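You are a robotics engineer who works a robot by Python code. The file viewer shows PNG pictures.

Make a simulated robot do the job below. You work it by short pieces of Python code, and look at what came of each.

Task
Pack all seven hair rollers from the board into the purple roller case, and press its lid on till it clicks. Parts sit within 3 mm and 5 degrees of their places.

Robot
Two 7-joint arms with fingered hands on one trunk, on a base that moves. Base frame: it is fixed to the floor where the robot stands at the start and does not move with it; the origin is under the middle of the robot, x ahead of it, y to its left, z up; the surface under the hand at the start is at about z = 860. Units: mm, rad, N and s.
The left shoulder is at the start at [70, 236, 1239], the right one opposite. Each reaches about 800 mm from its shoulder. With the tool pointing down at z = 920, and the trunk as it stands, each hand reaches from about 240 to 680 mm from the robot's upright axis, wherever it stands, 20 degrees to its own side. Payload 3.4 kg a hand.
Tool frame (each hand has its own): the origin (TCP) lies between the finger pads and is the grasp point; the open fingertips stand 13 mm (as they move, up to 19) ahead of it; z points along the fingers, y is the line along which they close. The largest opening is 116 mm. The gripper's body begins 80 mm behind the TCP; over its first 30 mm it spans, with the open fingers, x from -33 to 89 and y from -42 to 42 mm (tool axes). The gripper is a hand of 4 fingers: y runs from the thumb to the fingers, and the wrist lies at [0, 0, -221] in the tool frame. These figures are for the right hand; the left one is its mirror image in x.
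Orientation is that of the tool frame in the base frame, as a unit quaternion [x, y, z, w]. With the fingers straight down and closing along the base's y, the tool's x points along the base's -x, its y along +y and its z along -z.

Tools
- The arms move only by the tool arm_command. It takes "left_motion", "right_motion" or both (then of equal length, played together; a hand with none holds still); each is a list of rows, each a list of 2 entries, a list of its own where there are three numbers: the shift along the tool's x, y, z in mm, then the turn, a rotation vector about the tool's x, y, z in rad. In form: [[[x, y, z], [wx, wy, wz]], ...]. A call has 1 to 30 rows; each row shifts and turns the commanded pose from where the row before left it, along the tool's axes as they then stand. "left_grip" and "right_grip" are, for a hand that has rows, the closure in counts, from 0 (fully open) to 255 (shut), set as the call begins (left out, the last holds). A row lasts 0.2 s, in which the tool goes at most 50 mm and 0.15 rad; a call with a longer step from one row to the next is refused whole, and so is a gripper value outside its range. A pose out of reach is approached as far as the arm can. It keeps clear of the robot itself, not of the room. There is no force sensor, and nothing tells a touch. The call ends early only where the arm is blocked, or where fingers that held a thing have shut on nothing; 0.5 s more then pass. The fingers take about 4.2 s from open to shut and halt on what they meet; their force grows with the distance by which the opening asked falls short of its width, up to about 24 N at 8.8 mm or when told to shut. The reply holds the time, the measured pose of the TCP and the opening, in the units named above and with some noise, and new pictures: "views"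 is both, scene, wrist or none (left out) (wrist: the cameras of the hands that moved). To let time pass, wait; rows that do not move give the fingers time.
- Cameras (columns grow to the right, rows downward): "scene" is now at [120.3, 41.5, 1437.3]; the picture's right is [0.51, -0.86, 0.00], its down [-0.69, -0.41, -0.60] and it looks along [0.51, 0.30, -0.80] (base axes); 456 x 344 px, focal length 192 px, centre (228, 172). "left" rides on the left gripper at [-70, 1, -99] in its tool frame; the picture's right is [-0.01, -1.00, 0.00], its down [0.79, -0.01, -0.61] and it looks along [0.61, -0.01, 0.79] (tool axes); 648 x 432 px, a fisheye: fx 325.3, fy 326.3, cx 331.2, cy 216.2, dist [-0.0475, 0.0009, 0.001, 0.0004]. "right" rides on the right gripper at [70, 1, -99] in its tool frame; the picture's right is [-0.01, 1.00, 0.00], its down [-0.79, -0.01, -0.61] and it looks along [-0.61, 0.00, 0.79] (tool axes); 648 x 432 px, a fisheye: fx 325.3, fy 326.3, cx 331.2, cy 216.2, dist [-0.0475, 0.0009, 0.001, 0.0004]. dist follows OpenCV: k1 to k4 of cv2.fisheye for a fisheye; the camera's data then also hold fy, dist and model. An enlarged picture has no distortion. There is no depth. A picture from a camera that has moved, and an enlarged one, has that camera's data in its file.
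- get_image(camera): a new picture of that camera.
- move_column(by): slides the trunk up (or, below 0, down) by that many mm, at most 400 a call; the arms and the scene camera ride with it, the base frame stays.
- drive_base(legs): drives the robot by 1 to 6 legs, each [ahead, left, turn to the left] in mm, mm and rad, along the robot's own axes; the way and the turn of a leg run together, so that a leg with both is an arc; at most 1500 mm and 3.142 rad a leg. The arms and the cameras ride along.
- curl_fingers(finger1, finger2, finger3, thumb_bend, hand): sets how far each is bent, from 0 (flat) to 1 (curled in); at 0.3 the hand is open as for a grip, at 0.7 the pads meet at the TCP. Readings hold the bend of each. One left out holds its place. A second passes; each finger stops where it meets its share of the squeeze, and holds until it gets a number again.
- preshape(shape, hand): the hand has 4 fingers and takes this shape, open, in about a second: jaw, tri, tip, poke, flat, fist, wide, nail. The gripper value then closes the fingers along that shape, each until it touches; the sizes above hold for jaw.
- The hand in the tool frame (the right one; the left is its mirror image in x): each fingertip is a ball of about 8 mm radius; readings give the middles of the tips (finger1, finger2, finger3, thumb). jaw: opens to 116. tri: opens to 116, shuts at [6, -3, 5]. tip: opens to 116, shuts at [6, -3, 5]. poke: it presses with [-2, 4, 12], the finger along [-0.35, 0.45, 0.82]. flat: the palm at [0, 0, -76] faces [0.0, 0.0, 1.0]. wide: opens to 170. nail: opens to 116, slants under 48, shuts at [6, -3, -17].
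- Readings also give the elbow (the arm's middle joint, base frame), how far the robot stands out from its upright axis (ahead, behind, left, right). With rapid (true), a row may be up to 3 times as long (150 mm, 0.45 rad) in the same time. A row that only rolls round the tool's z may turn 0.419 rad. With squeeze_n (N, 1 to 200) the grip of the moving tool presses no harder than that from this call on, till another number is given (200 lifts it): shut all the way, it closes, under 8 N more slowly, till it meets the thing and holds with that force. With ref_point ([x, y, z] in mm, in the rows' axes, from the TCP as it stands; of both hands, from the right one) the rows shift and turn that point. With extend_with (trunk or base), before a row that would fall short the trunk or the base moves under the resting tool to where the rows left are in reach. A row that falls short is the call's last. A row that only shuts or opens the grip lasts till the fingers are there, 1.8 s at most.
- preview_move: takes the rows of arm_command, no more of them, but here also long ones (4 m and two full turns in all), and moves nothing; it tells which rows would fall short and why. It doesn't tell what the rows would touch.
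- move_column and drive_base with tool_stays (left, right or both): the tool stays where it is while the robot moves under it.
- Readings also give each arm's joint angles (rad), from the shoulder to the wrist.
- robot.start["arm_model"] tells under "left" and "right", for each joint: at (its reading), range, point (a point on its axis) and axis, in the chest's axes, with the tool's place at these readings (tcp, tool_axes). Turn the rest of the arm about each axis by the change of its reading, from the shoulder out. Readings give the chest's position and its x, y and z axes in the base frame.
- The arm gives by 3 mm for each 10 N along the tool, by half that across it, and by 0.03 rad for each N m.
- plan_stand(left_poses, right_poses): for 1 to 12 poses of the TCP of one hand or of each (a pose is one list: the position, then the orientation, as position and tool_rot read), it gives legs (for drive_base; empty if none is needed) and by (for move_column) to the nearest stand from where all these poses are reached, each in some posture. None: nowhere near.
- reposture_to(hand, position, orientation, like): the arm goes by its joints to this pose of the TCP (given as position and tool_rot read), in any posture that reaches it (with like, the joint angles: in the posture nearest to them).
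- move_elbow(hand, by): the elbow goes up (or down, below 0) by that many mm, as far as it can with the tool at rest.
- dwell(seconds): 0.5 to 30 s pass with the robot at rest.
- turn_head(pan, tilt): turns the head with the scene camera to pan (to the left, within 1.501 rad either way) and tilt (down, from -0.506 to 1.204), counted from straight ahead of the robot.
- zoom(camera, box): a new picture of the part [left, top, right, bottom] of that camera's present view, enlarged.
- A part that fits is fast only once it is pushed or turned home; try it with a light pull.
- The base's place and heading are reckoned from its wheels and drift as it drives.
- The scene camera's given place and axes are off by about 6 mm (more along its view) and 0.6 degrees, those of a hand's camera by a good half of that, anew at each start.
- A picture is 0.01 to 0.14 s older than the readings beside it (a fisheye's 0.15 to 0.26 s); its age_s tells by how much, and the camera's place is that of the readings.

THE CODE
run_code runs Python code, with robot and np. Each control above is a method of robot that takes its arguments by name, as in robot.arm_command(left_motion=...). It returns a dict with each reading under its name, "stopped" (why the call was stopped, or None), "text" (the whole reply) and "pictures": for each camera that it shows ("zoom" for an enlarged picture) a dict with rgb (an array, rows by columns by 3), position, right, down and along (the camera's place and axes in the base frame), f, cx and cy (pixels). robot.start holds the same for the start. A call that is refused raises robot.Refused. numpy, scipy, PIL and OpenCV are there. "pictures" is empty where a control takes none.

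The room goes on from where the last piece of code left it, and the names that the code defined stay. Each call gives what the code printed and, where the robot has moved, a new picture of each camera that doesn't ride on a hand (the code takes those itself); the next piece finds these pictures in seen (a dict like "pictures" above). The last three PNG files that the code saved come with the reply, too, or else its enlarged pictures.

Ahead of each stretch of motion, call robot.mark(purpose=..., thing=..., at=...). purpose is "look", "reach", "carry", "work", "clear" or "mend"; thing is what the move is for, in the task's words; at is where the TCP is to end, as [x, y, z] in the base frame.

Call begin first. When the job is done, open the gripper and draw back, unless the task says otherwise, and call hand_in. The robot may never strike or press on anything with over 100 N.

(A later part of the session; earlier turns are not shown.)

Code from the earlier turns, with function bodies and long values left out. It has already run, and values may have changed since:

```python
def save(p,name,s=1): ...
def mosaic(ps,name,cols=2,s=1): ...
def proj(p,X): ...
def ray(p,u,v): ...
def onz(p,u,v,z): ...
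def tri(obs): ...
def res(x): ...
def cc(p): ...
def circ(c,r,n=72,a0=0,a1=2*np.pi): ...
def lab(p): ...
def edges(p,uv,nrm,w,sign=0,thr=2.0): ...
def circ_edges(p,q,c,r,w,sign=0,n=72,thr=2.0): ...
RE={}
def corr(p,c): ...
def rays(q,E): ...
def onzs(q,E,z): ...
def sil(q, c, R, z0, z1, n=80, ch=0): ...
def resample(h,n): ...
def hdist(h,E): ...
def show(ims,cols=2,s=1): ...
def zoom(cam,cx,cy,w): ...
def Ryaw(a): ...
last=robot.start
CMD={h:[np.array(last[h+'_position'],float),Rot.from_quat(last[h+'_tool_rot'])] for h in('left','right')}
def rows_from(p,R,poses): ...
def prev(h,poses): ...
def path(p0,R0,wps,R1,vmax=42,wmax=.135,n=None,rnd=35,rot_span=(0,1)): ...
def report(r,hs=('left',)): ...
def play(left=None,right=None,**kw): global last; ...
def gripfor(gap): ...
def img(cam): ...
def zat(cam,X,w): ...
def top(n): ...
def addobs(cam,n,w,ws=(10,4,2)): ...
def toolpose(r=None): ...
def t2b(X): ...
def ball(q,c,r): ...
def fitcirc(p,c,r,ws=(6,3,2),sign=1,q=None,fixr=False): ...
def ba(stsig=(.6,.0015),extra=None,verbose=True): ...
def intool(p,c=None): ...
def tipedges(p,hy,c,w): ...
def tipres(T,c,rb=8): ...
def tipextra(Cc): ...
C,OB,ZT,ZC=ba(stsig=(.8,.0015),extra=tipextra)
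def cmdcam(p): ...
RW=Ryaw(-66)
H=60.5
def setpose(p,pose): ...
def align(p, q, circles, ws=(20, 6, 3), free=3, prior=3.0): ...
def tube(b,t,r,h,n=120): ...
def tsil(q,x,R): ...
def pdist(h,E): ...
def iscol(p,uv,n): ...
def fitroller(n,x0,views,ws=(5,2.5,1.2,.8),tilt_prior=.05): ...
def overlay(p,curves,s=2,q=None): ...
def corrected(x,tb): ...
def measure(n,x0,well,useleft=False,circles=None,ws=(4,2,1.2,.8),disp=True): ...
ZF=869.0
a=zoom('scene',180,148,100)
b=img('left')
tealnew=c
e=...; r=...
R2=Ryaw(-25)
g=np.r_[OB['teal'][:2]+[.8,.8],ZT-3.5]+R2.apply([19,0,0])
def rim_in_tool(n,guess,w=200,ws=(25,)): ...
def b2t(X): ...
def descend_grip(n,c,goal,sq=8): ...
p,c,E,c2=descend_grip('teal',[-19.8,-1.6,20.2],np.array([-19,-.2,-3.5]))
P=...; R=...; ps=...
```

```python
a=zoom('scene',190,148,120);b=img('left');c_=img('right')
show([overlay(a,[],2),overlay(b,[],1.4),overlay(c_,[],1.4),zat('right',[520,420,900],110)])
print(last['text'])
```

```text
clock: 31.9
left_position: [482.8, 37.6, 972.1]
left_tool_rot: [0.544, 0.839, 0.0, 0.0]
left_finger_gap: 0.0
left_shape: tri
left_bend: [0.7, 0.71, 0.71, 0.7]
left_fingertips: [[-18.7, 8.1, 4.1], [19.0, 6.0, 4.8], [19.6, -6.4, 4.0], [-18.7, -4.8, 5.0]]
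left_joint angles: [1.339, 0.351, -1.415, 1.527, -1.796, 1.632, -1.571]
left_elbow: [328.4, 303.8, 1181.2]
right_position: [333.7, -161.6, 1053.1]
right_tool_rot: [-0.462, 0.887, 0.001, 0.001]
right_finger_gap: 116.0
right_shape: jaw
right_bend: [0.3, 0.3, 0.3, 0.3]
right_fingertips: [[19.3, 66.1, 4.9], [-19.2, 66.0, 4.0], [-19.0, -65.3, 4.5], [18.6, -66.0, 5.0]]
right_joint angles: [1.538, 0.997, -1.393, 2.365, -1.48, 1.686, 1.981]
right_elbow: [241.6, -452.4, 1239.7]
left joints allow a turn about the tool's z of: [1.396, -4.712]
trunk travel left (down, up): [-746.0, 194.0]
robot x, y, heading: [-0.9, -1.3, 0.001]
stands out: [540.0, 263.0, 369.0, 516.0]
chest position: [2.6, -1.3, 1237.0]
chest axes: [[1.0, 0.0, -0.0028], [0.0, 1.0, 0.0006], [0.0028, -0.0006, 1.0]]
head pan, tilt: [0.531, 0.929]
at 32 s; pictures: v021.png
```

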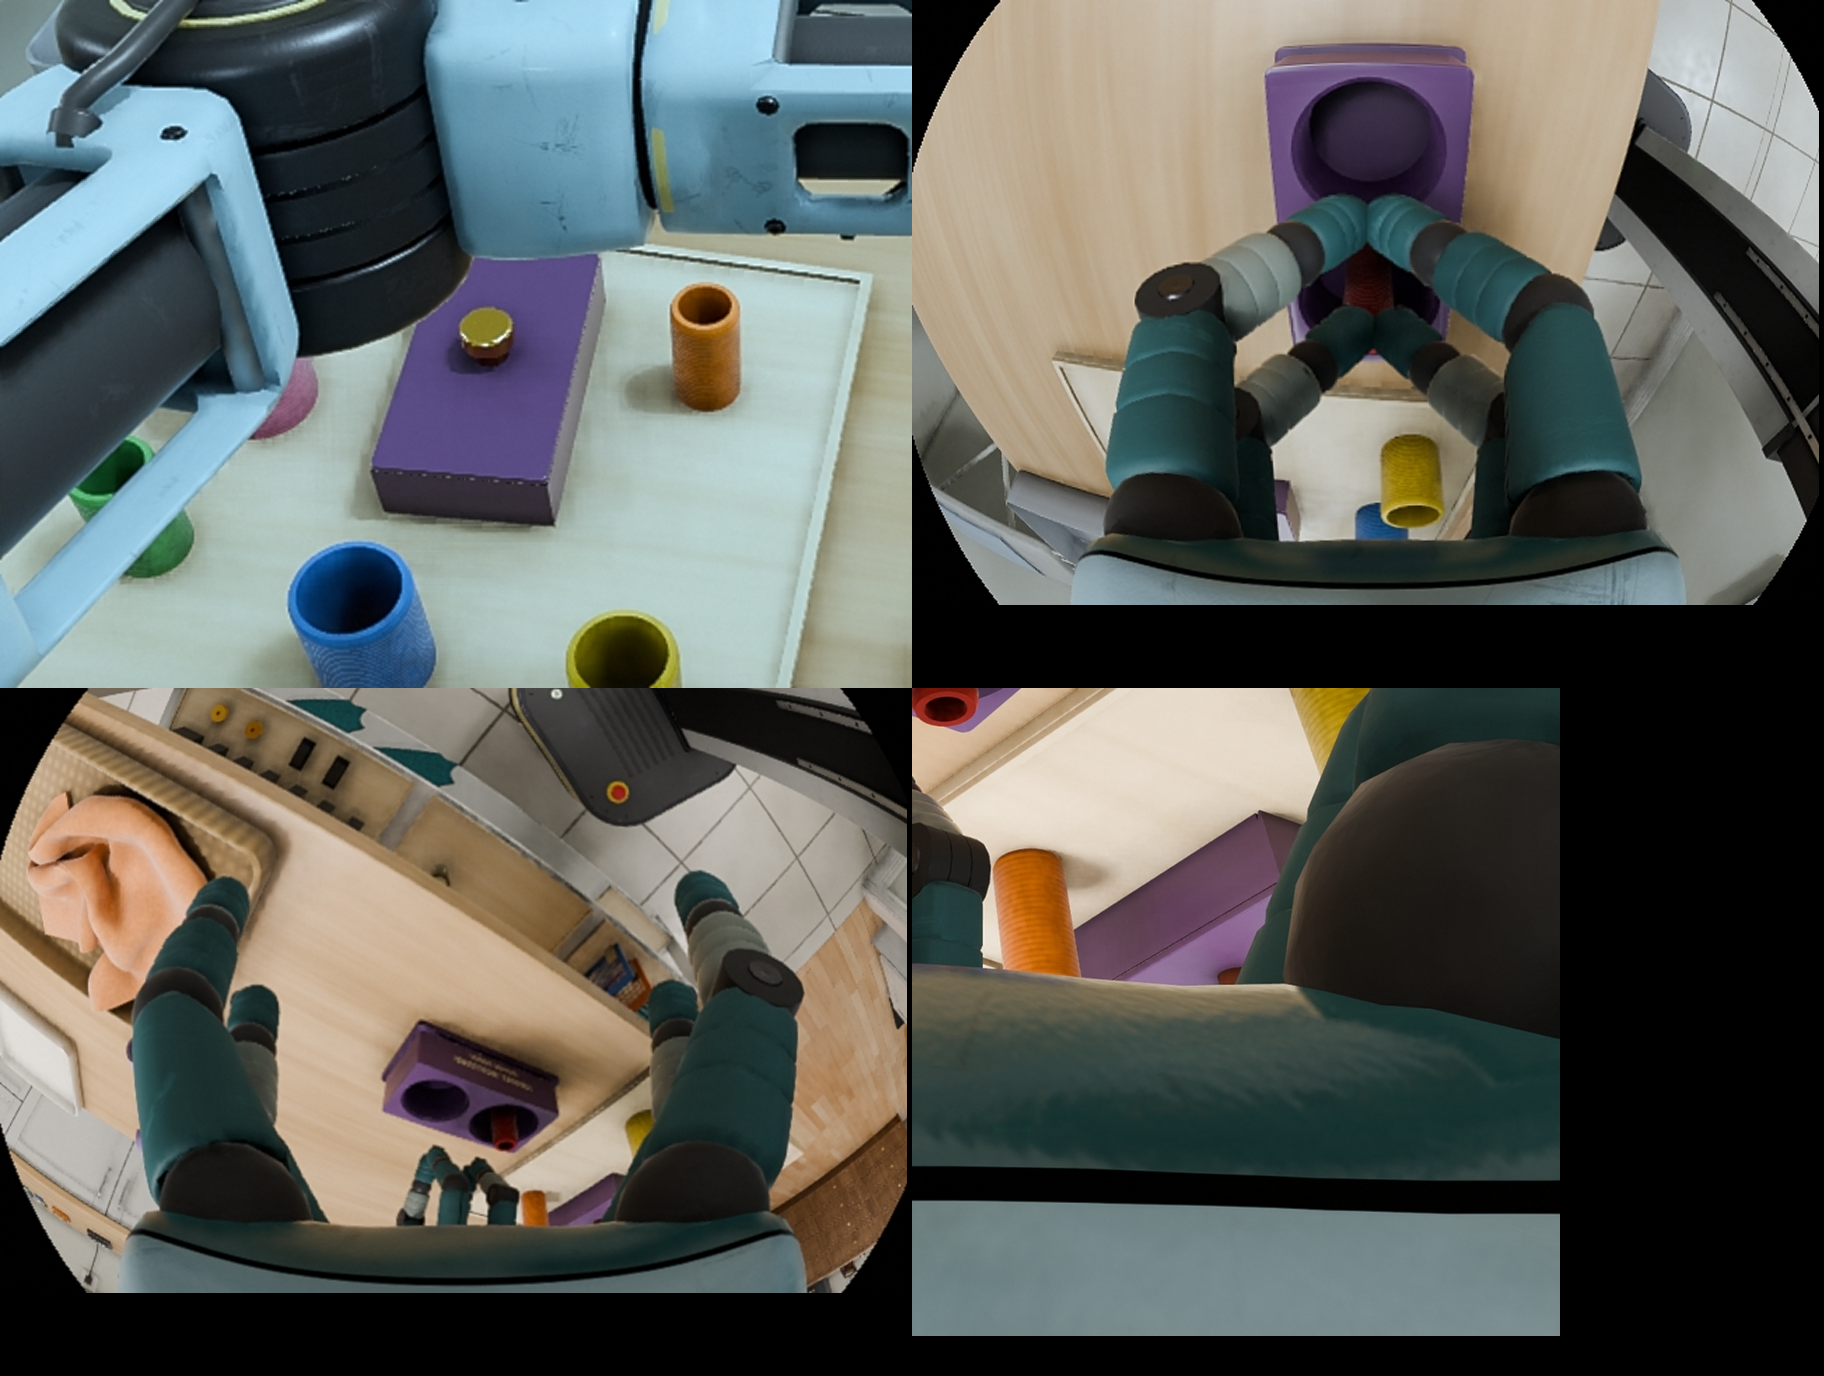

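```python
P,R=CMD['left'];g=np.array([521.3,529.1,924.4])
robot.mark(purpose='mend',thing='teal hair roller',at=g.tolist())
ps=path(P,R,[P+[0,20,25],g+[0,-10,70],g+[0,0,30]],Ryaw(-25),rnd=40,rot_span=(.1,.9))
play(ps+ps[-1:]*2,left_grip=gripfor(46),squeeze_n=200)
a=zoom('scene',180,140,100);b=img('left');show([overlay(a,[],2),overlay(b,[],1.4)])
```

```text
left t 36.1 stop None pos [519.  527.4 954.8] err [-2.3 -1.7  0.4] rot err deg [ 0.06 -0.25 -0.18] gap 46.0
  tips [[-19.6, 30.8, 5.1], [19.4, 31.2, 4.7], [19.1, -32.2, 5.0], [-19.3, -31.1, 4.8]] bend [0.54, 0.54, 0.54, 0.54]
at 36 s; pictures: scene, v022.png
```

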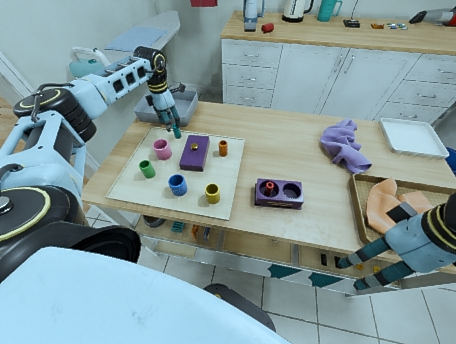

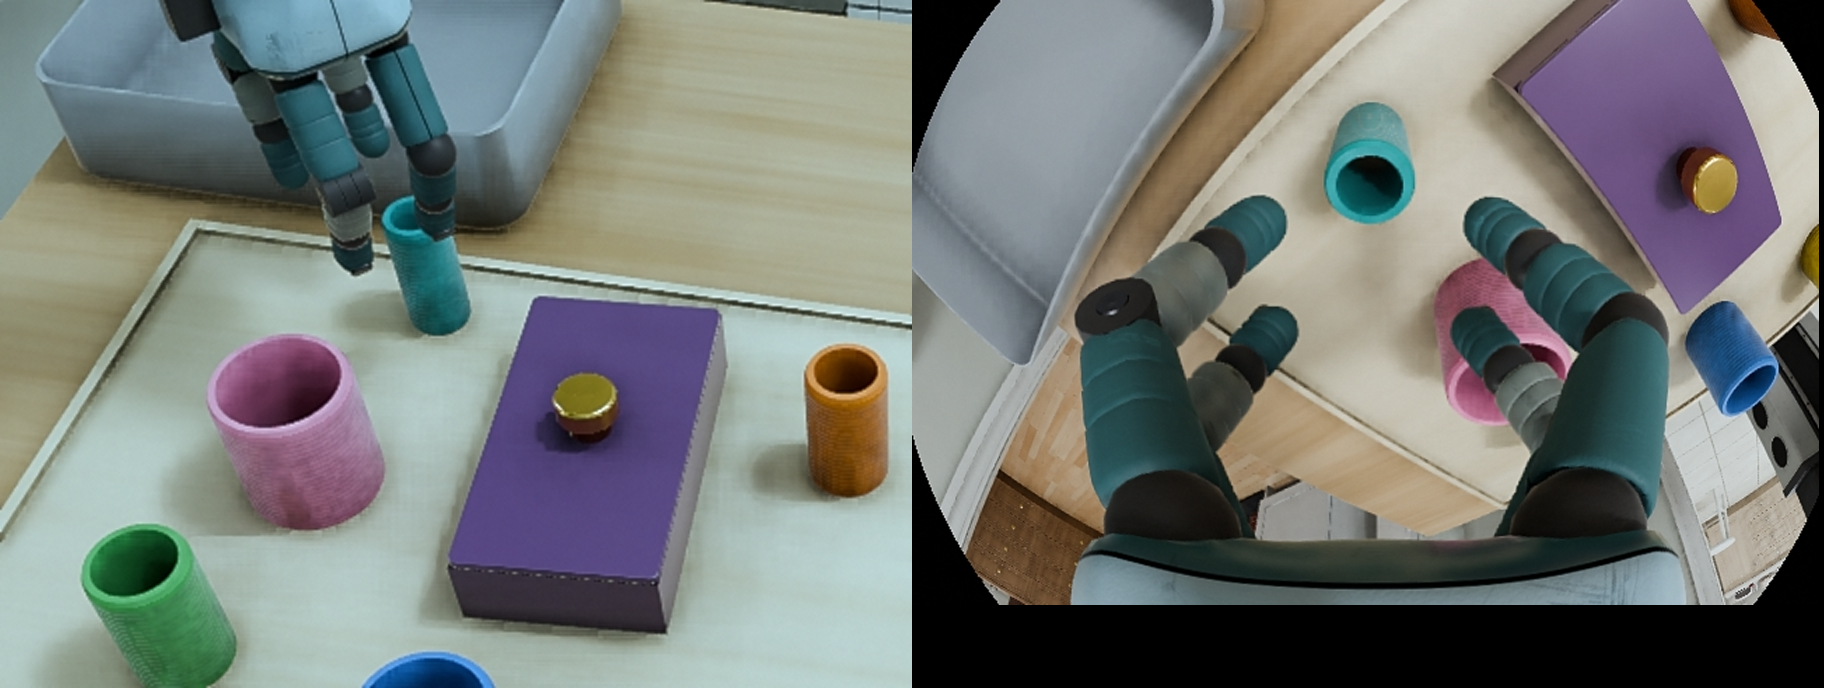

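```python
def descend_grip(n,c,goal,sq=8,gap=None):
    P,R=CMD['left'];g=P+R.apply(np.array(c)-goal)
    ps=path(P,R,[g+[0,0,16],g],R,vmax=12,rnd=8);play(ps+ps[-1:]*2,**({} if gap is None else dict(left_grip=gripfor(gap))))
    p,c,E,c2=rim_in_tool(n,goal,w=300);d=(c+c2)/2-goal
    if len(E)<36 or np.hypot(d[0],d[1])>3.5:
        show([overlay(p,[E],s=1)]);raise RuntimeError('not where expected')
    rows=[(g+R.apply([d[0]*.7,d[1]*.8,0]),R)]*7 if np.hypot(d[0],d[1])>1.2 else [(g,R)]*2
    play(rows,left_grip=255,squeeze_n=sq)
    p,c,E,c2=rim_in_tool(n,goal,w=300);show([overlay(p,[E],s=1)])
    return p,c,E,c2
p,c,E,c2=rim_in_tool('teal',b2t(top('teal')))
assert len(E)>50
p,c,E,c2=descend_grip('teal',(c+c2)/2,np.array([-19,-.2,-4]),gap=40)
```

```text
teal expected [-19.07   0.97  27.25] rim in tool [-19.26   1.47  27.25] r 10.17 69 by size [-19.14   1.48  27.53]
left t 37.4 stop None pos [521.9 527.6 924. ] err [-0.29 -2.93  0.99] rot err deg [ 0.09 -0.14 -0.18] gap 39.8
  tips [[-19.3, 27.9, 3.7], [18.4, 27.6, 4.9], [19.3, -27.6, 4.3], [-19.3, -28.0, 3.7]] bend [0.56, 0.56, 0.56, 0.56]
teal expected [-19.   -0.2  -4. ] rim in tool [-17.96   0.04  -4.  ] r 10.08 72 by size [-17.34   0.04  -2.91]
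left t 40.8 stop None pos [521.3 529.2 924.7] err [-0.11 -1.91  1.69] rot err deg [ 0.09 -0.14 -0.18] gap 13.8
  tips [[-19.7, 19.9, 4.7], [18.6, 5.2, 5.0], [19.4, -5.2, 4.3], [-18.4, -18.0, 3.7]] bend [0.62, 0.71, 0.71, 0.62]
teal expected [-19.   -0.2  -4. ] rim in tool [-17.66   0.73  -4.  ] r 10.22 72 by size [-17.84   0.72  -4.31]
at 41 s; pictures: scene, v023.png
```

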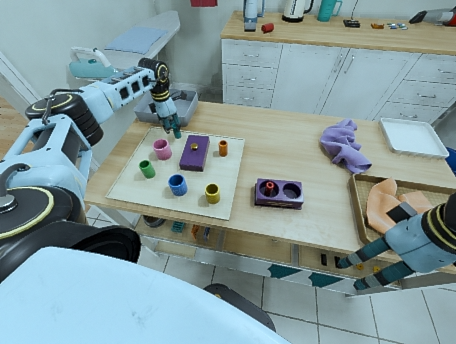

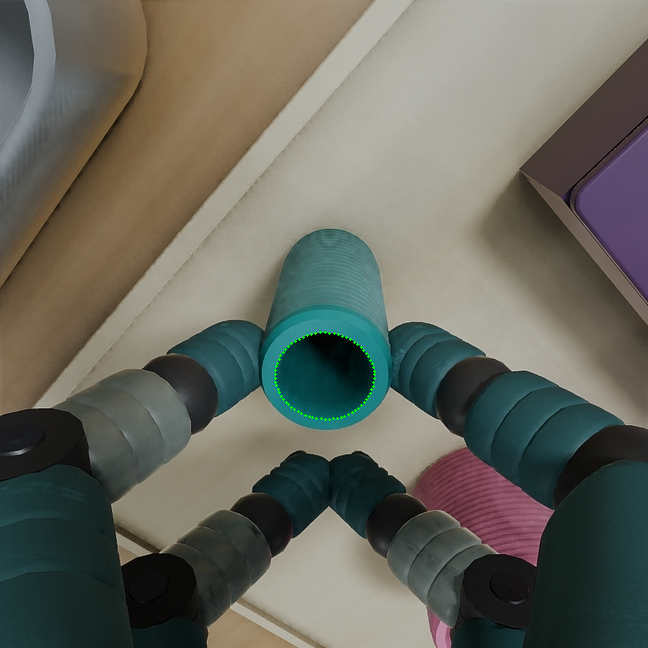

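```python
P,R=CMD['left'];tgt=np.r_[OB['wB'][:2]+[1,4],955]+RW.apply([17.8,-.7,0])
robot.mark(purpose='carry',thing='teal hair roller',at=[tgt[0],tgt[1],925])
ps=path(P,R,[P+[0,0,100],[tgt[0],tgt[1],1024],tgt],RW,rnd=32,rot_span=(.15,.8))
play(ps+ps[-1:]*2)
x=measure('teal',np.r_[OB['wB'][:2],900,0,0],'wB',True,ws=(6,3,1.5,.8))
```

```text
left t 46.1 stop None pos [483.5  38.5 956.1] err [-1.84 -1.1   1.1 ] rot err deg [ 0.16  0.03 -0.17] gap 13.7
  tips [[-19.0, 19.2, 5.0], [18.6, 5.2, 5.0], [19.4, -5.2, 4.3], [-18.9, -19.1, 3.6]] bend [0.62, 0.71, 0.71, 0.62]
 align right [ 0.01 -0.2   0.04] inliers 180 of 181
 align scene [-0.33 -0.23 -0.67] inliers 158 of 187
 align left [-0.44 -0.43  0.29] inliers 135 of 158
 teal bottom [491.1   19.76 900.48] tilt deg [0.52 0.06] inl 340 of 415 med 0.15
 offset from wB [-1.12  0.13] top [-0.57  0.19] above floor 31.48
at 46 s; pictures: scene, v024.png
```

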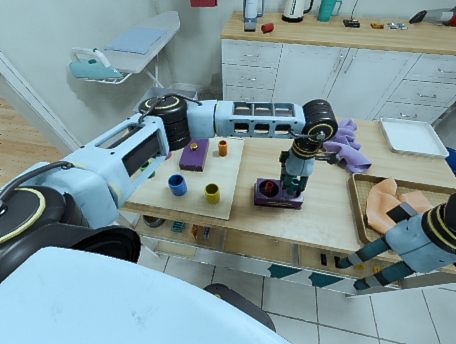

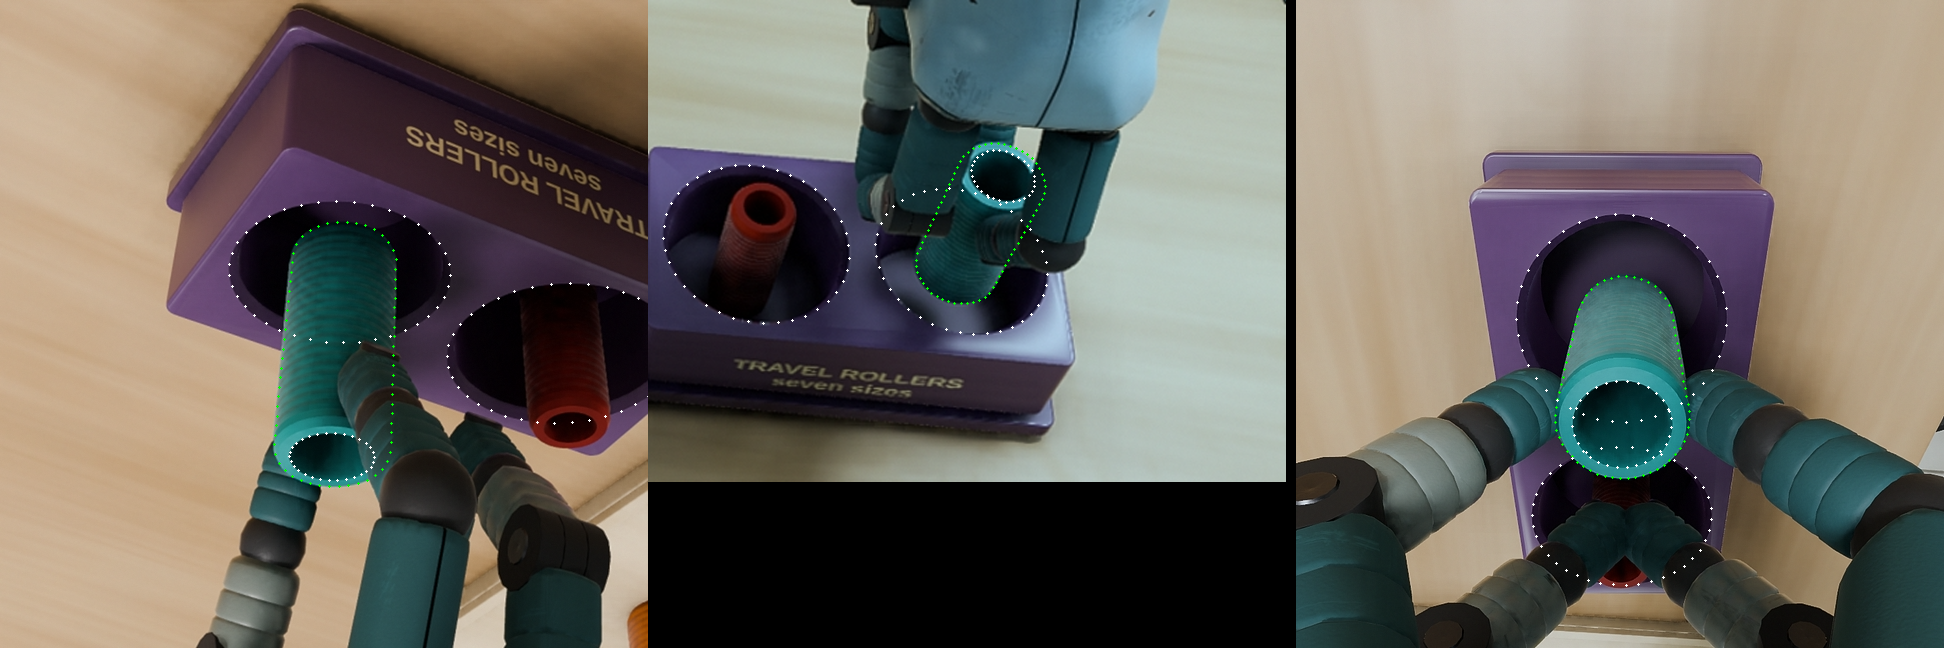

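```python
def lower(n,x,well,off=(0,0),dz=.4,vmax=12,circles=None):
    P,R=corrected(x,np.r_[OB[well][:2]+off,ZF+dz]);P0_=CMD['left'][0]
    ps=path(*CMD['left'],[[P[0],P[1],P0_[2]-3],P],R,vmax=vmax,rnd=2,rot_span=(0,.15));play(ps+ps[-1:]*2)
    return measure(n,np.r_[OB[well][:2]+off,ZF+dz,0,0],well,True,circles=circles)
x=lower('teal',x,'wB')
```

```text
left t 47.3 stop None pos [483.9  37.5 924.6] err [-2.05 -1.91  0.74] rot err deg [-0.14 -0.24 -0.08] gap 13.7
  tips [[-19.0, 19.2, 5.0], [18.6, 5.2, 5.0], [19.4, -5.2, 4.3], [-18.9, -19.1, 3.6]] bend [0.62, 0.71, 0.71, 0.62]
 align right [-0.02 -0.23  0.16] inliers 117 of 126
 align scene [-0.66 -0.25 -0.19] inliers 121 of 148
 align left [-0.72  0.54  0.97] inliers 140 of 157
 teal bottom [492.51  18.77 870.18] tilt deg [-0.47  0.82] inl 290 of 376 med 0.16
 offset from wB [ 0.29 -0.86] top [-0.21  0.01] above floor 1.18
at 47 s; pictures: scene, v025.png
```

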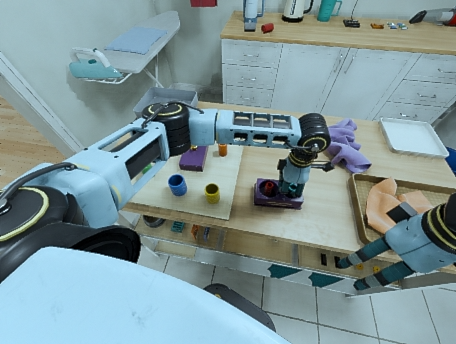

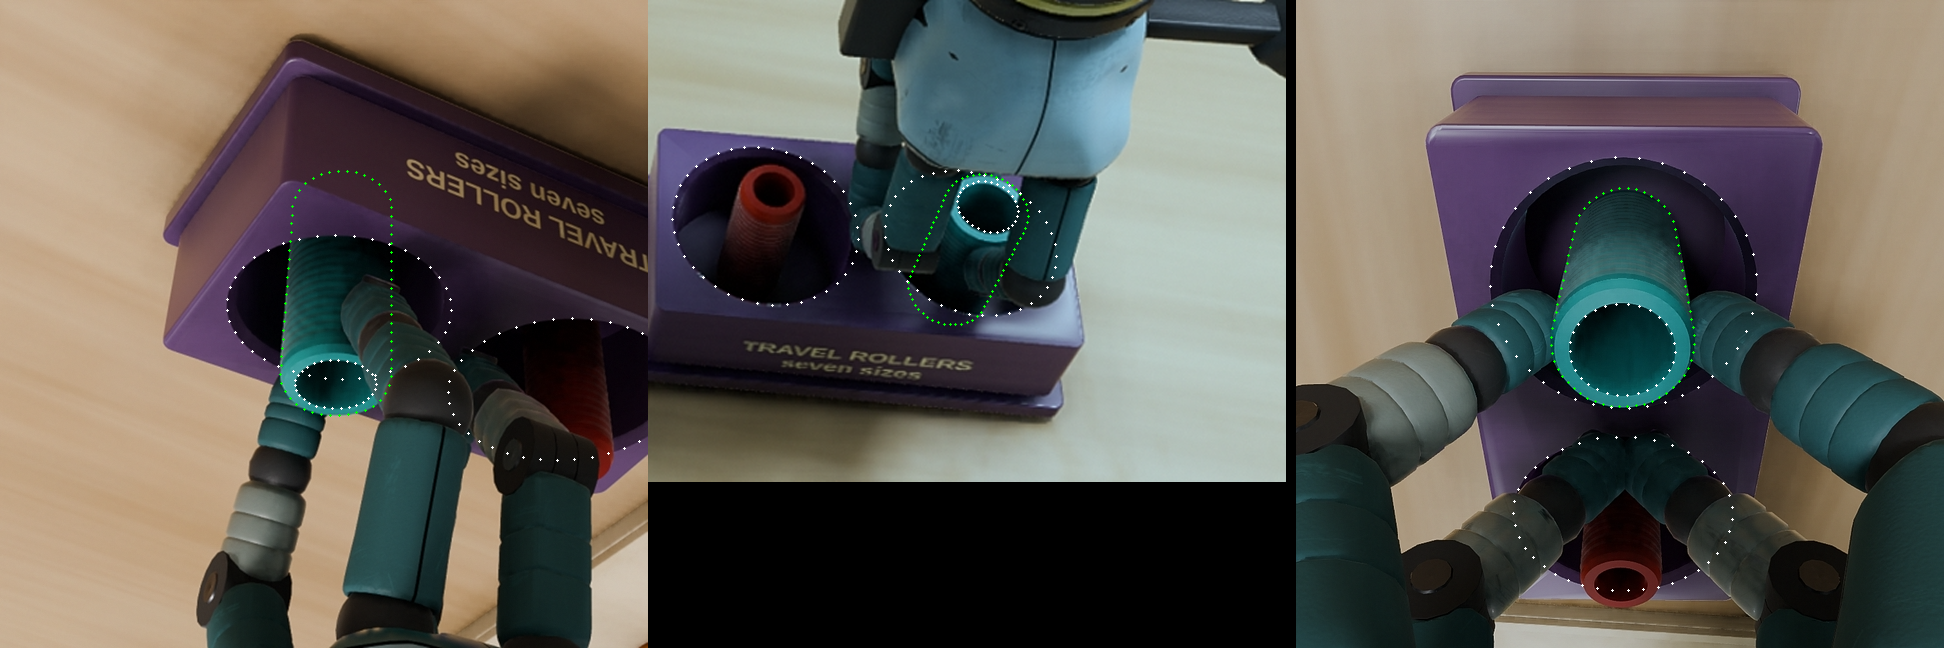

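```python
def release(n,x,gap,shift=(0,0)):
    P,R=CMD['left'];dz=np.clip(x[2]-ZF-.2,0,3)
    if dz>.5 or np.hypot(*shift)>0: P=P+[shift[0],shift[1],-dz];play([(P,R)])
    robot.mark(purpose='clear',thing=n+' hair roller',at=(P+[0,0,50]).tolist())
    play([(P,R)],left_grip=gripfor(gap),squeeze_n=200)
    assert last['left_finger_gap']>gap-4
def locate(n):
    p=zat('scene',top(n),76);c,r,E,e=fitcirc(p,top(n),OB[n][2],ws=(5,));print('scene',n,c-top(n),len(E));return c,len(E)
def reach(n,yaw,gap):
    P,R=CMD['left'];R2=Ryaw(yaw);g=np.r_[OB[n][:2]+[1.5,2.5],ZT-4.5]
    robot.mark(purpose='reach',thing=n+' hair roller',at=g.tolist())
    ps=path(P,R,[P+[0,0,62],g+[0,0,62],g+[0,0,30]],R2,rnd=32,rot_span=(.15,.9))
    play(ps+ps[-1:]*2,left_grip=gripfor(gap))
    p,c,E,c2=rim_in_tool(n,b2t(top(n)),w=260);show([overlay(p,[E],s=1),zat('scene',top('wA')*.5+top('wB')*.5,70)])
    return c,c2,len(E)
locate('orange')
release('teal',x,42)
c,c2,k=reach('orange',-66,42)
XS={}
XS['red']=measure('red',np.r_[OB['wA'][:2],ZF,0,0],'wA',disp=False)
XS['teal']=measure('teal',np.r_[OB['wB'][:2],ZF,0,0],'wB',disp=False)
```

```text
scene orange [0.26 0.21 0.  ] 27
left t 47.8 stop None pos [483.8  37.2 924.1] err [-2.15 -2.21  1.21] rot err deg [-0.24 -0.18 -0.08] gap 13.7
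  tips [[-19.0, 19.2, 5.0], [18.6, 5.2, 5.0], [19.4, -5.2, 4.3], [-18.9, -19.1, 3.6]] bend [0.62, 0.71, 0.71, 0.62]
left t 49.1 stop None pos [485.   37.2 923.8] err [-0.95 -2.21  0.91] rot err deg [-0.02 -0.05 -0.08] gap 41.8
  tips [[-19.4, 29.5, 5.3], [19.3, 29.0, 3.8], [18.9, -29.6, 5.5], [-19.3, -29.2, 5.3]] bend [0.55, 0.56, 0.56, 0.55]
left t 52.5 stop None pos [549.6 308.2 954.6] err [-0.96 -1.64  1.49] rot err deg [ 0.29 -0.19 -0.17] gap 42.2
  tips [[-19.4, 29.5, 5.3], [19.3, 29.0, 3.8], [18.9, -29.6, 5.5], [-18.8, -29.0, 3.8]] bend [0.55, 0.56, 0.56, 0.55]
orange expected [-0.66 -0.98 26.98] rim in tool [-1.31 -1.94 26.98] r 13.14 71 by size [-1.01 -1.95 27.51]
 align right [0.03 0.63 0.03] inliers 184 of 192
 align scene [-0.45  0.51 -0.56] inliers 227 of 236
 red bottom [463.98  85.37 869.1 ] tilt deg [-0.73  0.17] inl 221 of 267 med 0.10
 offset from wA [0.76 0.52] top [-0.02  0.7 ] above floor 0.10
 align right [0.   0.64 0.08] inliers 182 of 189
 align scene [-0.5   0.6  -0.53] inliers 229 of 236
 teal bottom [492.46  18.67 869.22] tilt deg [-0.6   0.37] inl 214 of 260 med 0.12
 offset from wB [ 0.24 -0.96] top [-0.39 -0.57] above floor 0.22
at 52 s; pictures: scene, v026.png
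```

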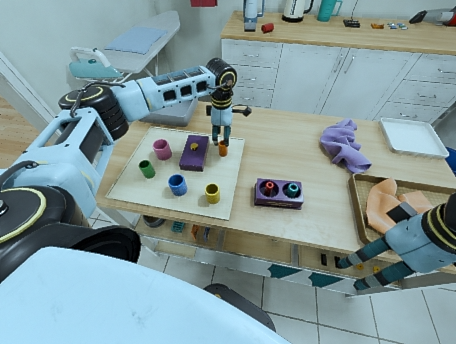

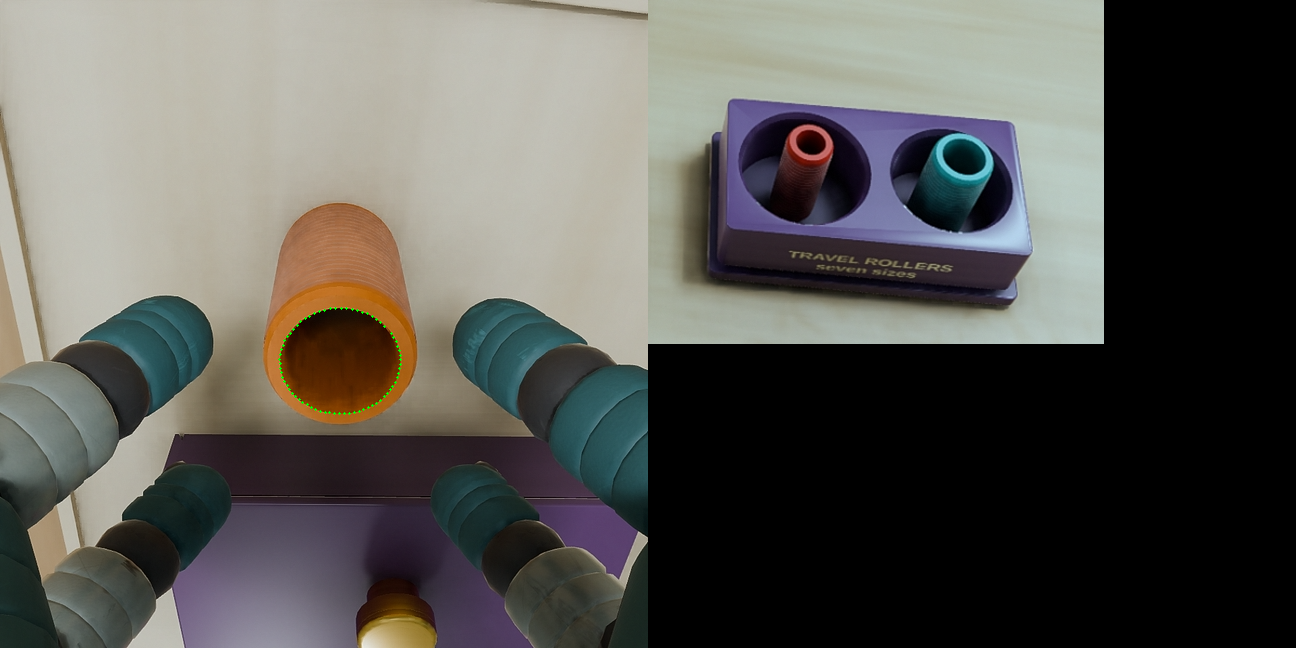

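```python
p,c,E,c2=descend_grip('orange',(c+c2)/2,np.array([0,-.2,-4]),gap=36)
```

```text
left t 53.7 stop None pos [550.  305.9 923.9] err [ 0.56 -2.17  2.03] rot err deg [ 0.35 -0.09 -0.17] gap 34.8
  tips [[-19.2, 25.8, 5.1], [18.3, 25.7, 4.3], [19.0, -26.1, 4.7], [-19.0, -25.4, 5.8]] bend [0.58, 0.58, 0.58, 0.58]
orange expected [ 0.  -0.2 -4. ] rim in tool [ 1.27  0.34 -4.  ] r 13.06 72 by size [ 2.05  0.34 -2.99]
left t 55.4 stop None pos [547.7 306.4 923.6] err [-1.66 -2.91  1.73] rot err deg [ 0.29 -0.19 -0.17] gap 8.6
  tips [[-19.4, 10.6, 3.6], [19.4, 14.5, 4.2], [18.4, -13.8, 3.9], [-18.6, -9.8, 4.5]] bend [0.68, 0.66, 0.66, 0.68]
orange expected [ 0.  -0.2 -4. ] rim in tool [ 2.47 -0.38 -4.  ] r 13.22 72 by size [ 2.35 -0.37 -4.15]
at 55 s; pictures: scene, v027.png
```

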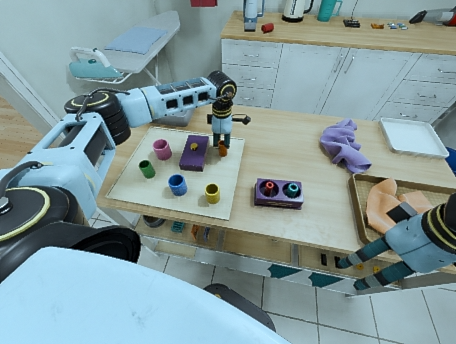

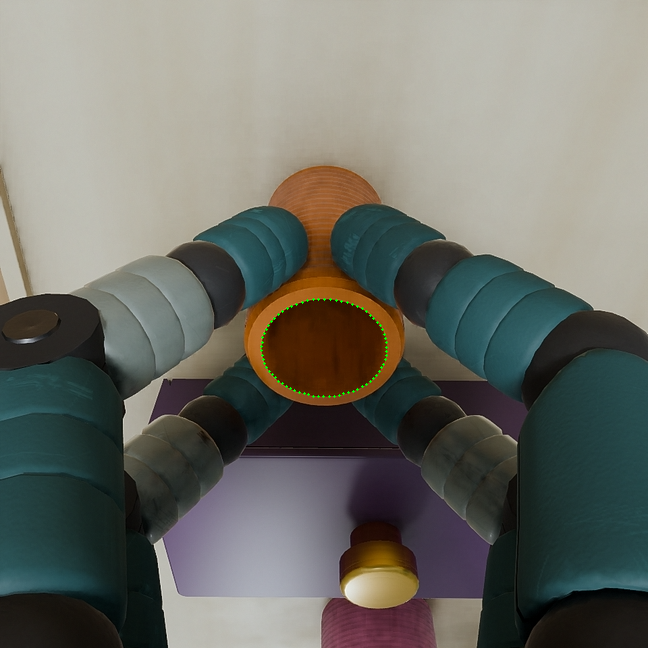

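```python
OFFC=np.array([1.8,3.9,-1.8])
def carry(n,well,c,hover=7):
    P,R=CMD['left'];tgt=np.r_[OB[well][:2],ZF+2*H+hover]+OFFC-RW.apply(c)
    robot.mark(purpose='carry',thing=n+' hair roller',at=(tgt-[0,0,H+hover]).tolist())
    ps=path(P,R,[np.r_[P[:2],1020],np.r_[tgt[:2],1020],tgt],RW,rnd=30,rot_span=(.2,.85))
    play(ps+ps[-1:]*2)
    return measure(n,np.r_[OB[well][:2],ZF+H+hover,0,0],well,True,ws=(6,3,1.5,.8))
x=carry('orange','wA',c2)
```

```text
left t 58.8 stop None pos [466.4  86.3 992. ] err [ 0.09 -0.47  0.95] rot err deg [ 0.16  0.03 -0.17] gap 9.5
  tips [[-19.4, 10.6, 3.6], [19.4, 14.5, 4.2], [18.4, -13.8, 3.9], [-18.6, -9.8, 4.5]] bend [0.68, 0.66, 0.66, 0.68]
 align right [ 0.06 -0.07  0.03] inliers 194 of 202
 align scene [-0.45 -0.13 -0.53] inliers 195 of 221
 align left [-0.14 -0.19  0.83] inliers 170 of 185
 orange bottom [464.51  82.99 936.32] tilt deg [-0.07  1.22] inl 268 of 326 med 0.12
 offset from wA [ 1.29 -1.87] top [ 1.22 -0.58] above floor 67.32
at 59 s; pictures: scene, v028.png
```

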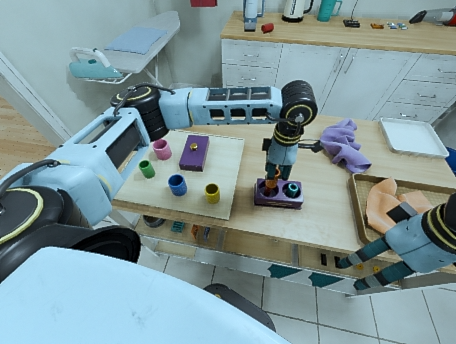

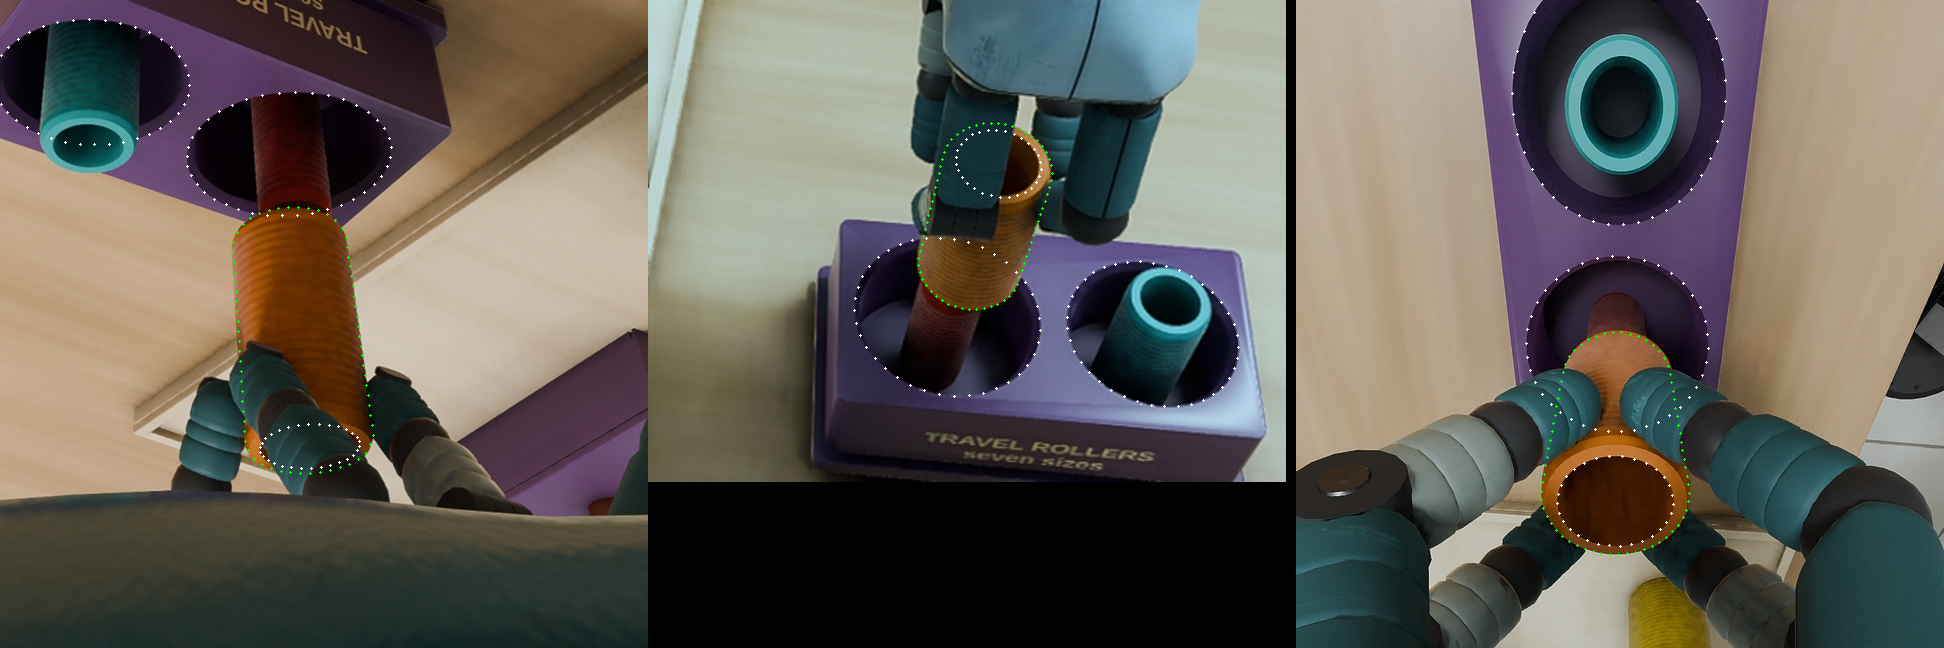

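```python
def lineup(n,x,well,off,h=2.):
    P,R=corrected(x,np.r_[OB[well][:2]+off,ZF+H+h])
    play([(P,R)]*3)
    return measure(n,np.r_[OB[well][:2]+off,ZF+H+h,0,0],well,True)
x=lineup('orange',x,'wA',[0,.6])
```

```text
left t 59.4 stop None pos [463.9  87.6 986. ] err [-1.19 -0.45 -0.28] rot err deg [ 0.02 -0.05 -0.17] gap 9.5
  tips [[-19.4, 10.6, 3.6], [19.4, 14.5, 4.2], [18.4, -13.8, 3.9], [-18.6, -9.8, 4.5]] bend [0.68, 0.66, 0.66, 0.68]
 align right [-0.22 -0.27  0.31] inliers 188 of 192
 align scene [-0.17 -0.14 -0.88] inliers 186 of 214
 align left [-0.26  0.01  0.44] inliers 171 of 186
 orange bottom [462.06  85.41 931.72] tilt deg [0.38 1.21] inl 278 of 343 med 0.16
 offset from wA [-1.15  0.55] top [-0.75  1.83] above floor 62.72
at 59 s; pictures: scene, v029.png
```

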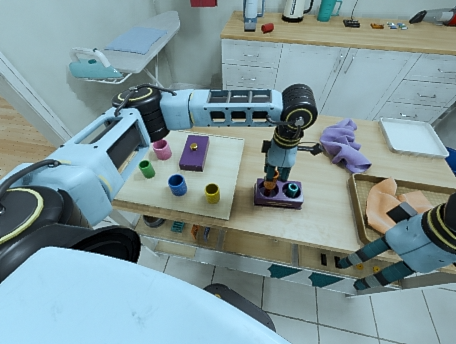

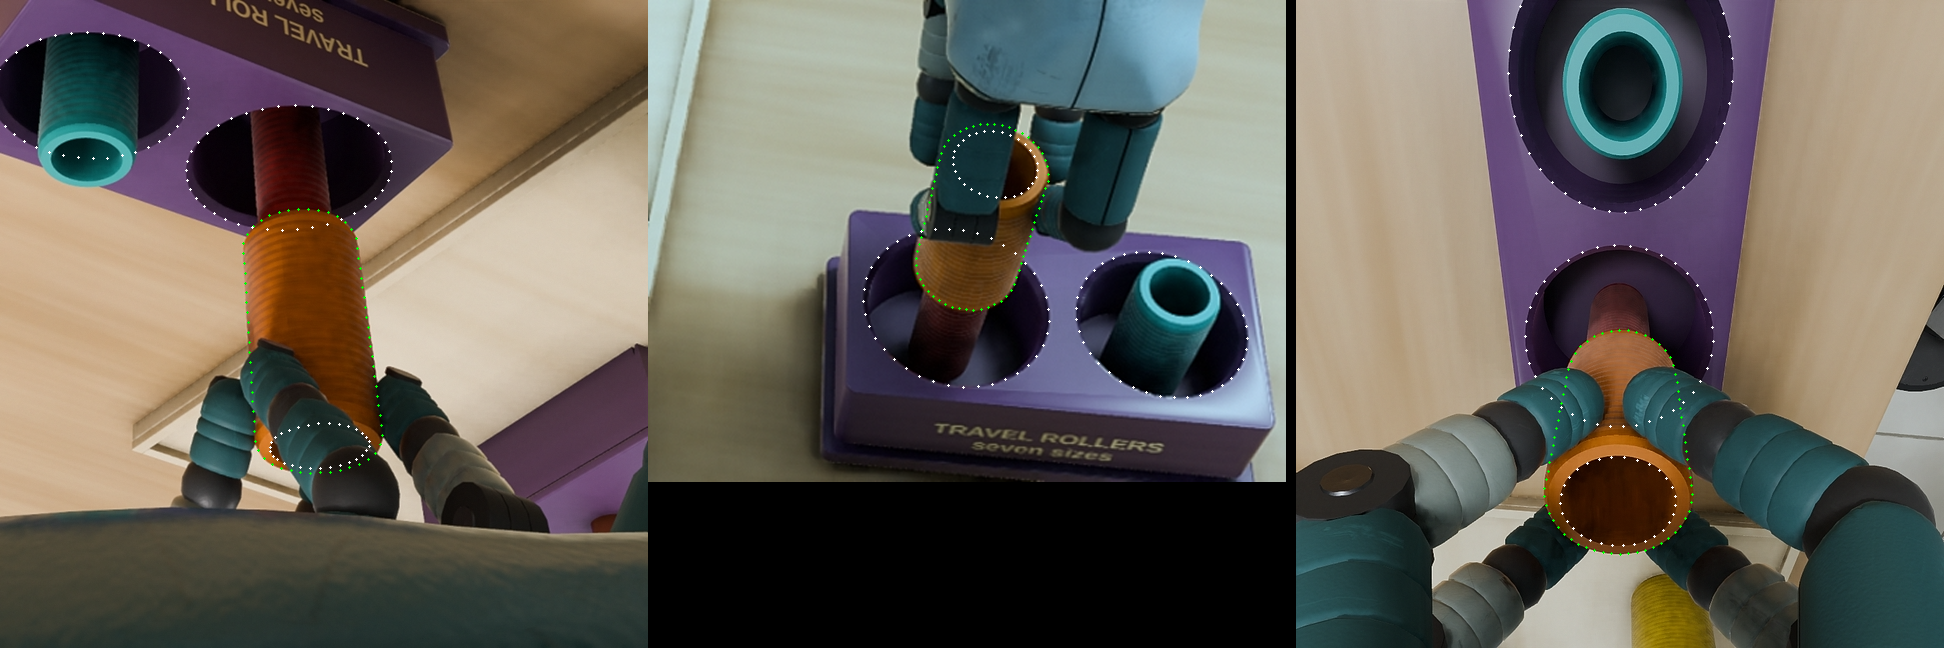

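```python
x2=measure('orange',x,'wA',False,disp=False)
p,c,E,c2=rim_in_tool('orange',[2,0,-4],w=300)
def slide(n,x,well,off,gain=.7,dz=.2,tgain=.5):
    xx=x.copy();tb=OB[well][:2]+off;xx[:2]=tb+(x[:2]-tb)*gain;xx[3:]*=tgain
    P,R=corrected(xx,np.r_[tb,ZF+dz]);P0_=CMD['left'][0];D=P0_[2]-P[2]
    st=np.array([.5,2,3,5,8,10,10,10,8,5,2.5,1]);st=np.cumsum(st)/st.sum()*D
    ps=[(np.r_[P[:2],P0_[2]-s],R) for s in st];play(ps+ps[-1:])
    return measure(n,np.r_[tb,ZF+dz,0,0],well,True)
x[3:]=(x[3:]+x2[3:])/2
x=slide('orange',x,'wA',[0,.4])
p,c,E,c2=rim_in_tool('orange',[2,0,-4],w=300)
```

```text
align right [-0.21 -0.24  0.29] inliers 189 of 194
 align scene [-0.38 -0.14 -0.6 ] inliers 192 of 213
 orange bottom [461.75  85.48 931.85] tilt deg [0.3  1.01] inl 169 of 201 med 0.17
 offset from wA [-1.47  0.62] top [-1.15  1.68] above floor 62.85
orange expected [ 2.  0. -4.] rim in tool [ 2.63 -0.57 -4.  ] r 13.19 72 by size [ 2.7  -0.57 -3.92]
left t 62.2 stop None pos [464.3  85.9 925.2] err [-1.44 -1.52  1.42] rot err deg [ 0.23  0.03 -0.17] gap 9.5
  tips [[-19.4, 10.6, 3.6], [19.4, 14.5, 4.2], [18.4, -13.8, 3.9], [-18.6, -9.8, 4.5]] bend [0.68, 0.66, 0.66, 0.68]
 align right [ 0.1   0.12 -0.09] inliers 151 of 159
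 align scene [-0.27 -0.12 -0.8 ] inliers 123 of 169
 align left [0.02 0.87 0.6 ] inliers 117 of 134
 orange bottom [463.18  85.31 870.26] tilt deg [0.25 0.  ] inl 216 of 267 med 0.11
 offset from wA [-0.04  0.45] top [0.23 0.45] above floor 1.26
orange expected [ 2.  0. -4.] rim in tool [ 2.65 -0.56 -4.  ] r 13.19 72 by size [ 2.71 -0.57 -3.92]
at 62 s; pictures: scene, v030.png
```

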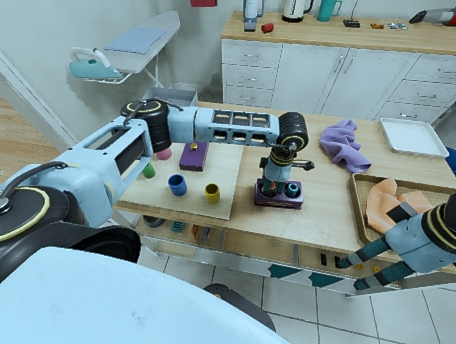

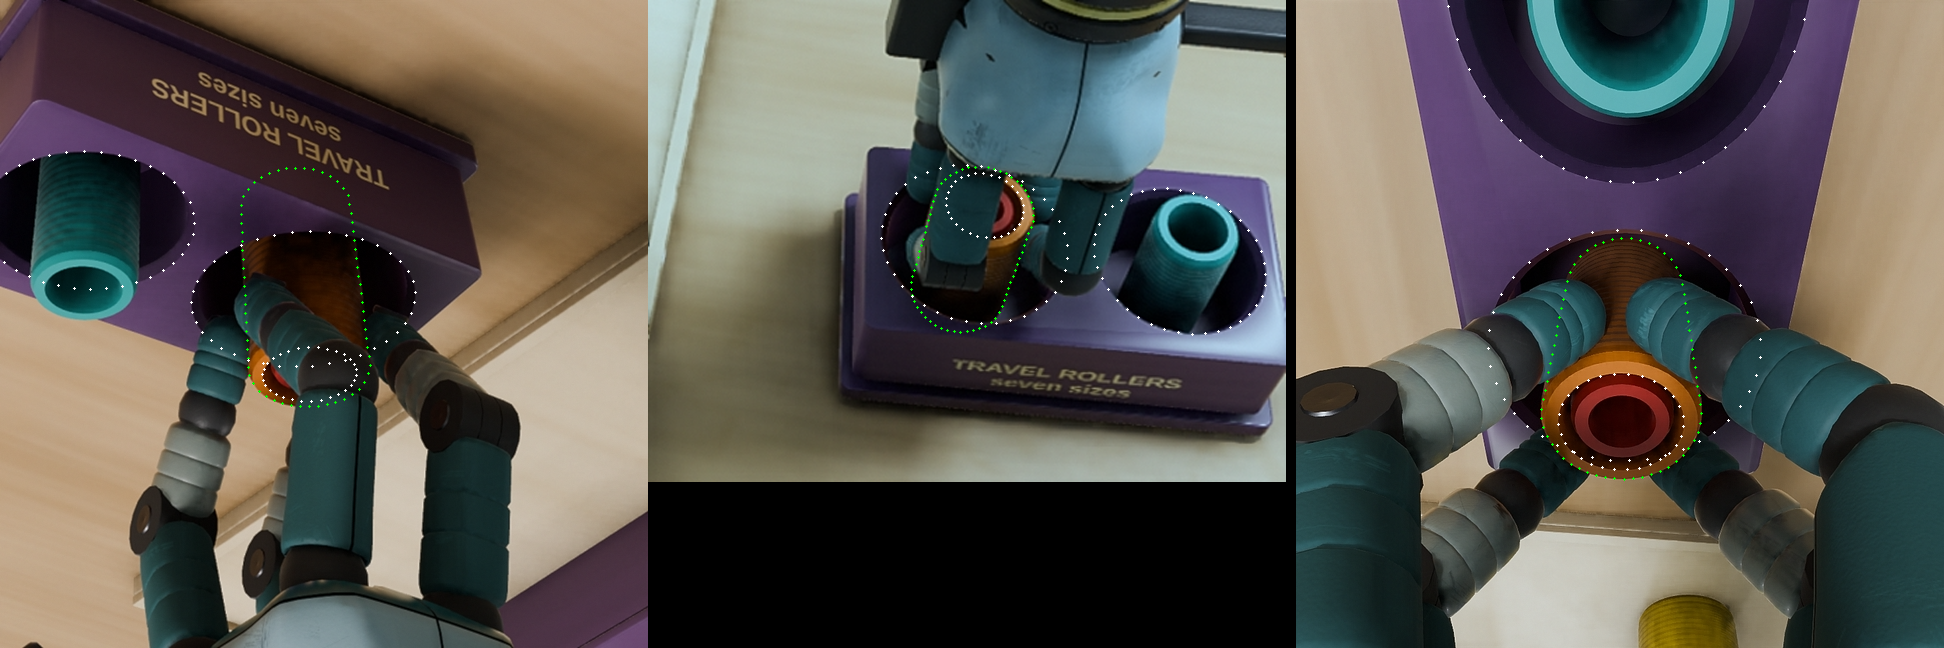

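```python
locate('green')
g=top('green');t=prev('left',[(CMD['left'][0]+[0,0,60],-66),(g+[0,0,60],-55),(g-[0,0,5],-55),(g+[0,0,95],-55)]);print(t)
release('orange',x,36)
if t.startswith('every'): c,c2,k=reach('green',-55,44)
```

```text
scene green [-0.03  0.68  0.  ] 20
every row is in reach
left fingertips at the last pose, as now bent (base frame): [[349.0, 476.0, 1020.0], [330.0, 509.0, 1020.0], [307.0, 493.0, 1020.0], [333.0, 465.0, 1020.0]]
left t 62.5 stop None pos [464.1  85.8 924.7] err [-1.64 -1.62  1.98] rot err deg [ 0.23  0.03 -0.17] gap 9.6
  tips [[-19.4, 10.6, 3.6], [19.4, 14.5, 4.2], [18.4, -13.8, 3.9], [-18.6, -9.8, 4.5]] bend [0.68, 0.66, 0.66, 0.68]
left t 63.5 stop None pos [464.1  84.8 924.3] err [-1.64 -2.62  1.58] rot err deg [ 0.23  0.03 -0.17] gap 37.6
  tips [[-19.2, 26.4, 3.6], [19.5, 26.1, 4.1], [18.9, -25.9, 4.4], [-19.0, -26.8, 4.8]] bend [0.58, 0.58, 0.58, 0.57]
left t 67.5 stop None pos [331.3 488.  954.6] err [-1.07 -2.15  1.49] rot err deg [ 0.1  -0.05  0.08] gap 44.6
  tips [[-19.2, 29.9, 3.9], [18.9, 30.6, 3.7], [18.9, -29.7, 4.0], [-18.6, -30.3, 3.4]] bend [0.55, 0.55, 0.55, 0.55]
green expected [-0.07 -0.6  26.98] rim in tool [-1.52 -0.26 26.98] r 16.28 70 by size [-1.62 -0.26 26.8 ]
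at 68 s; pictures: scene, v031.png
```

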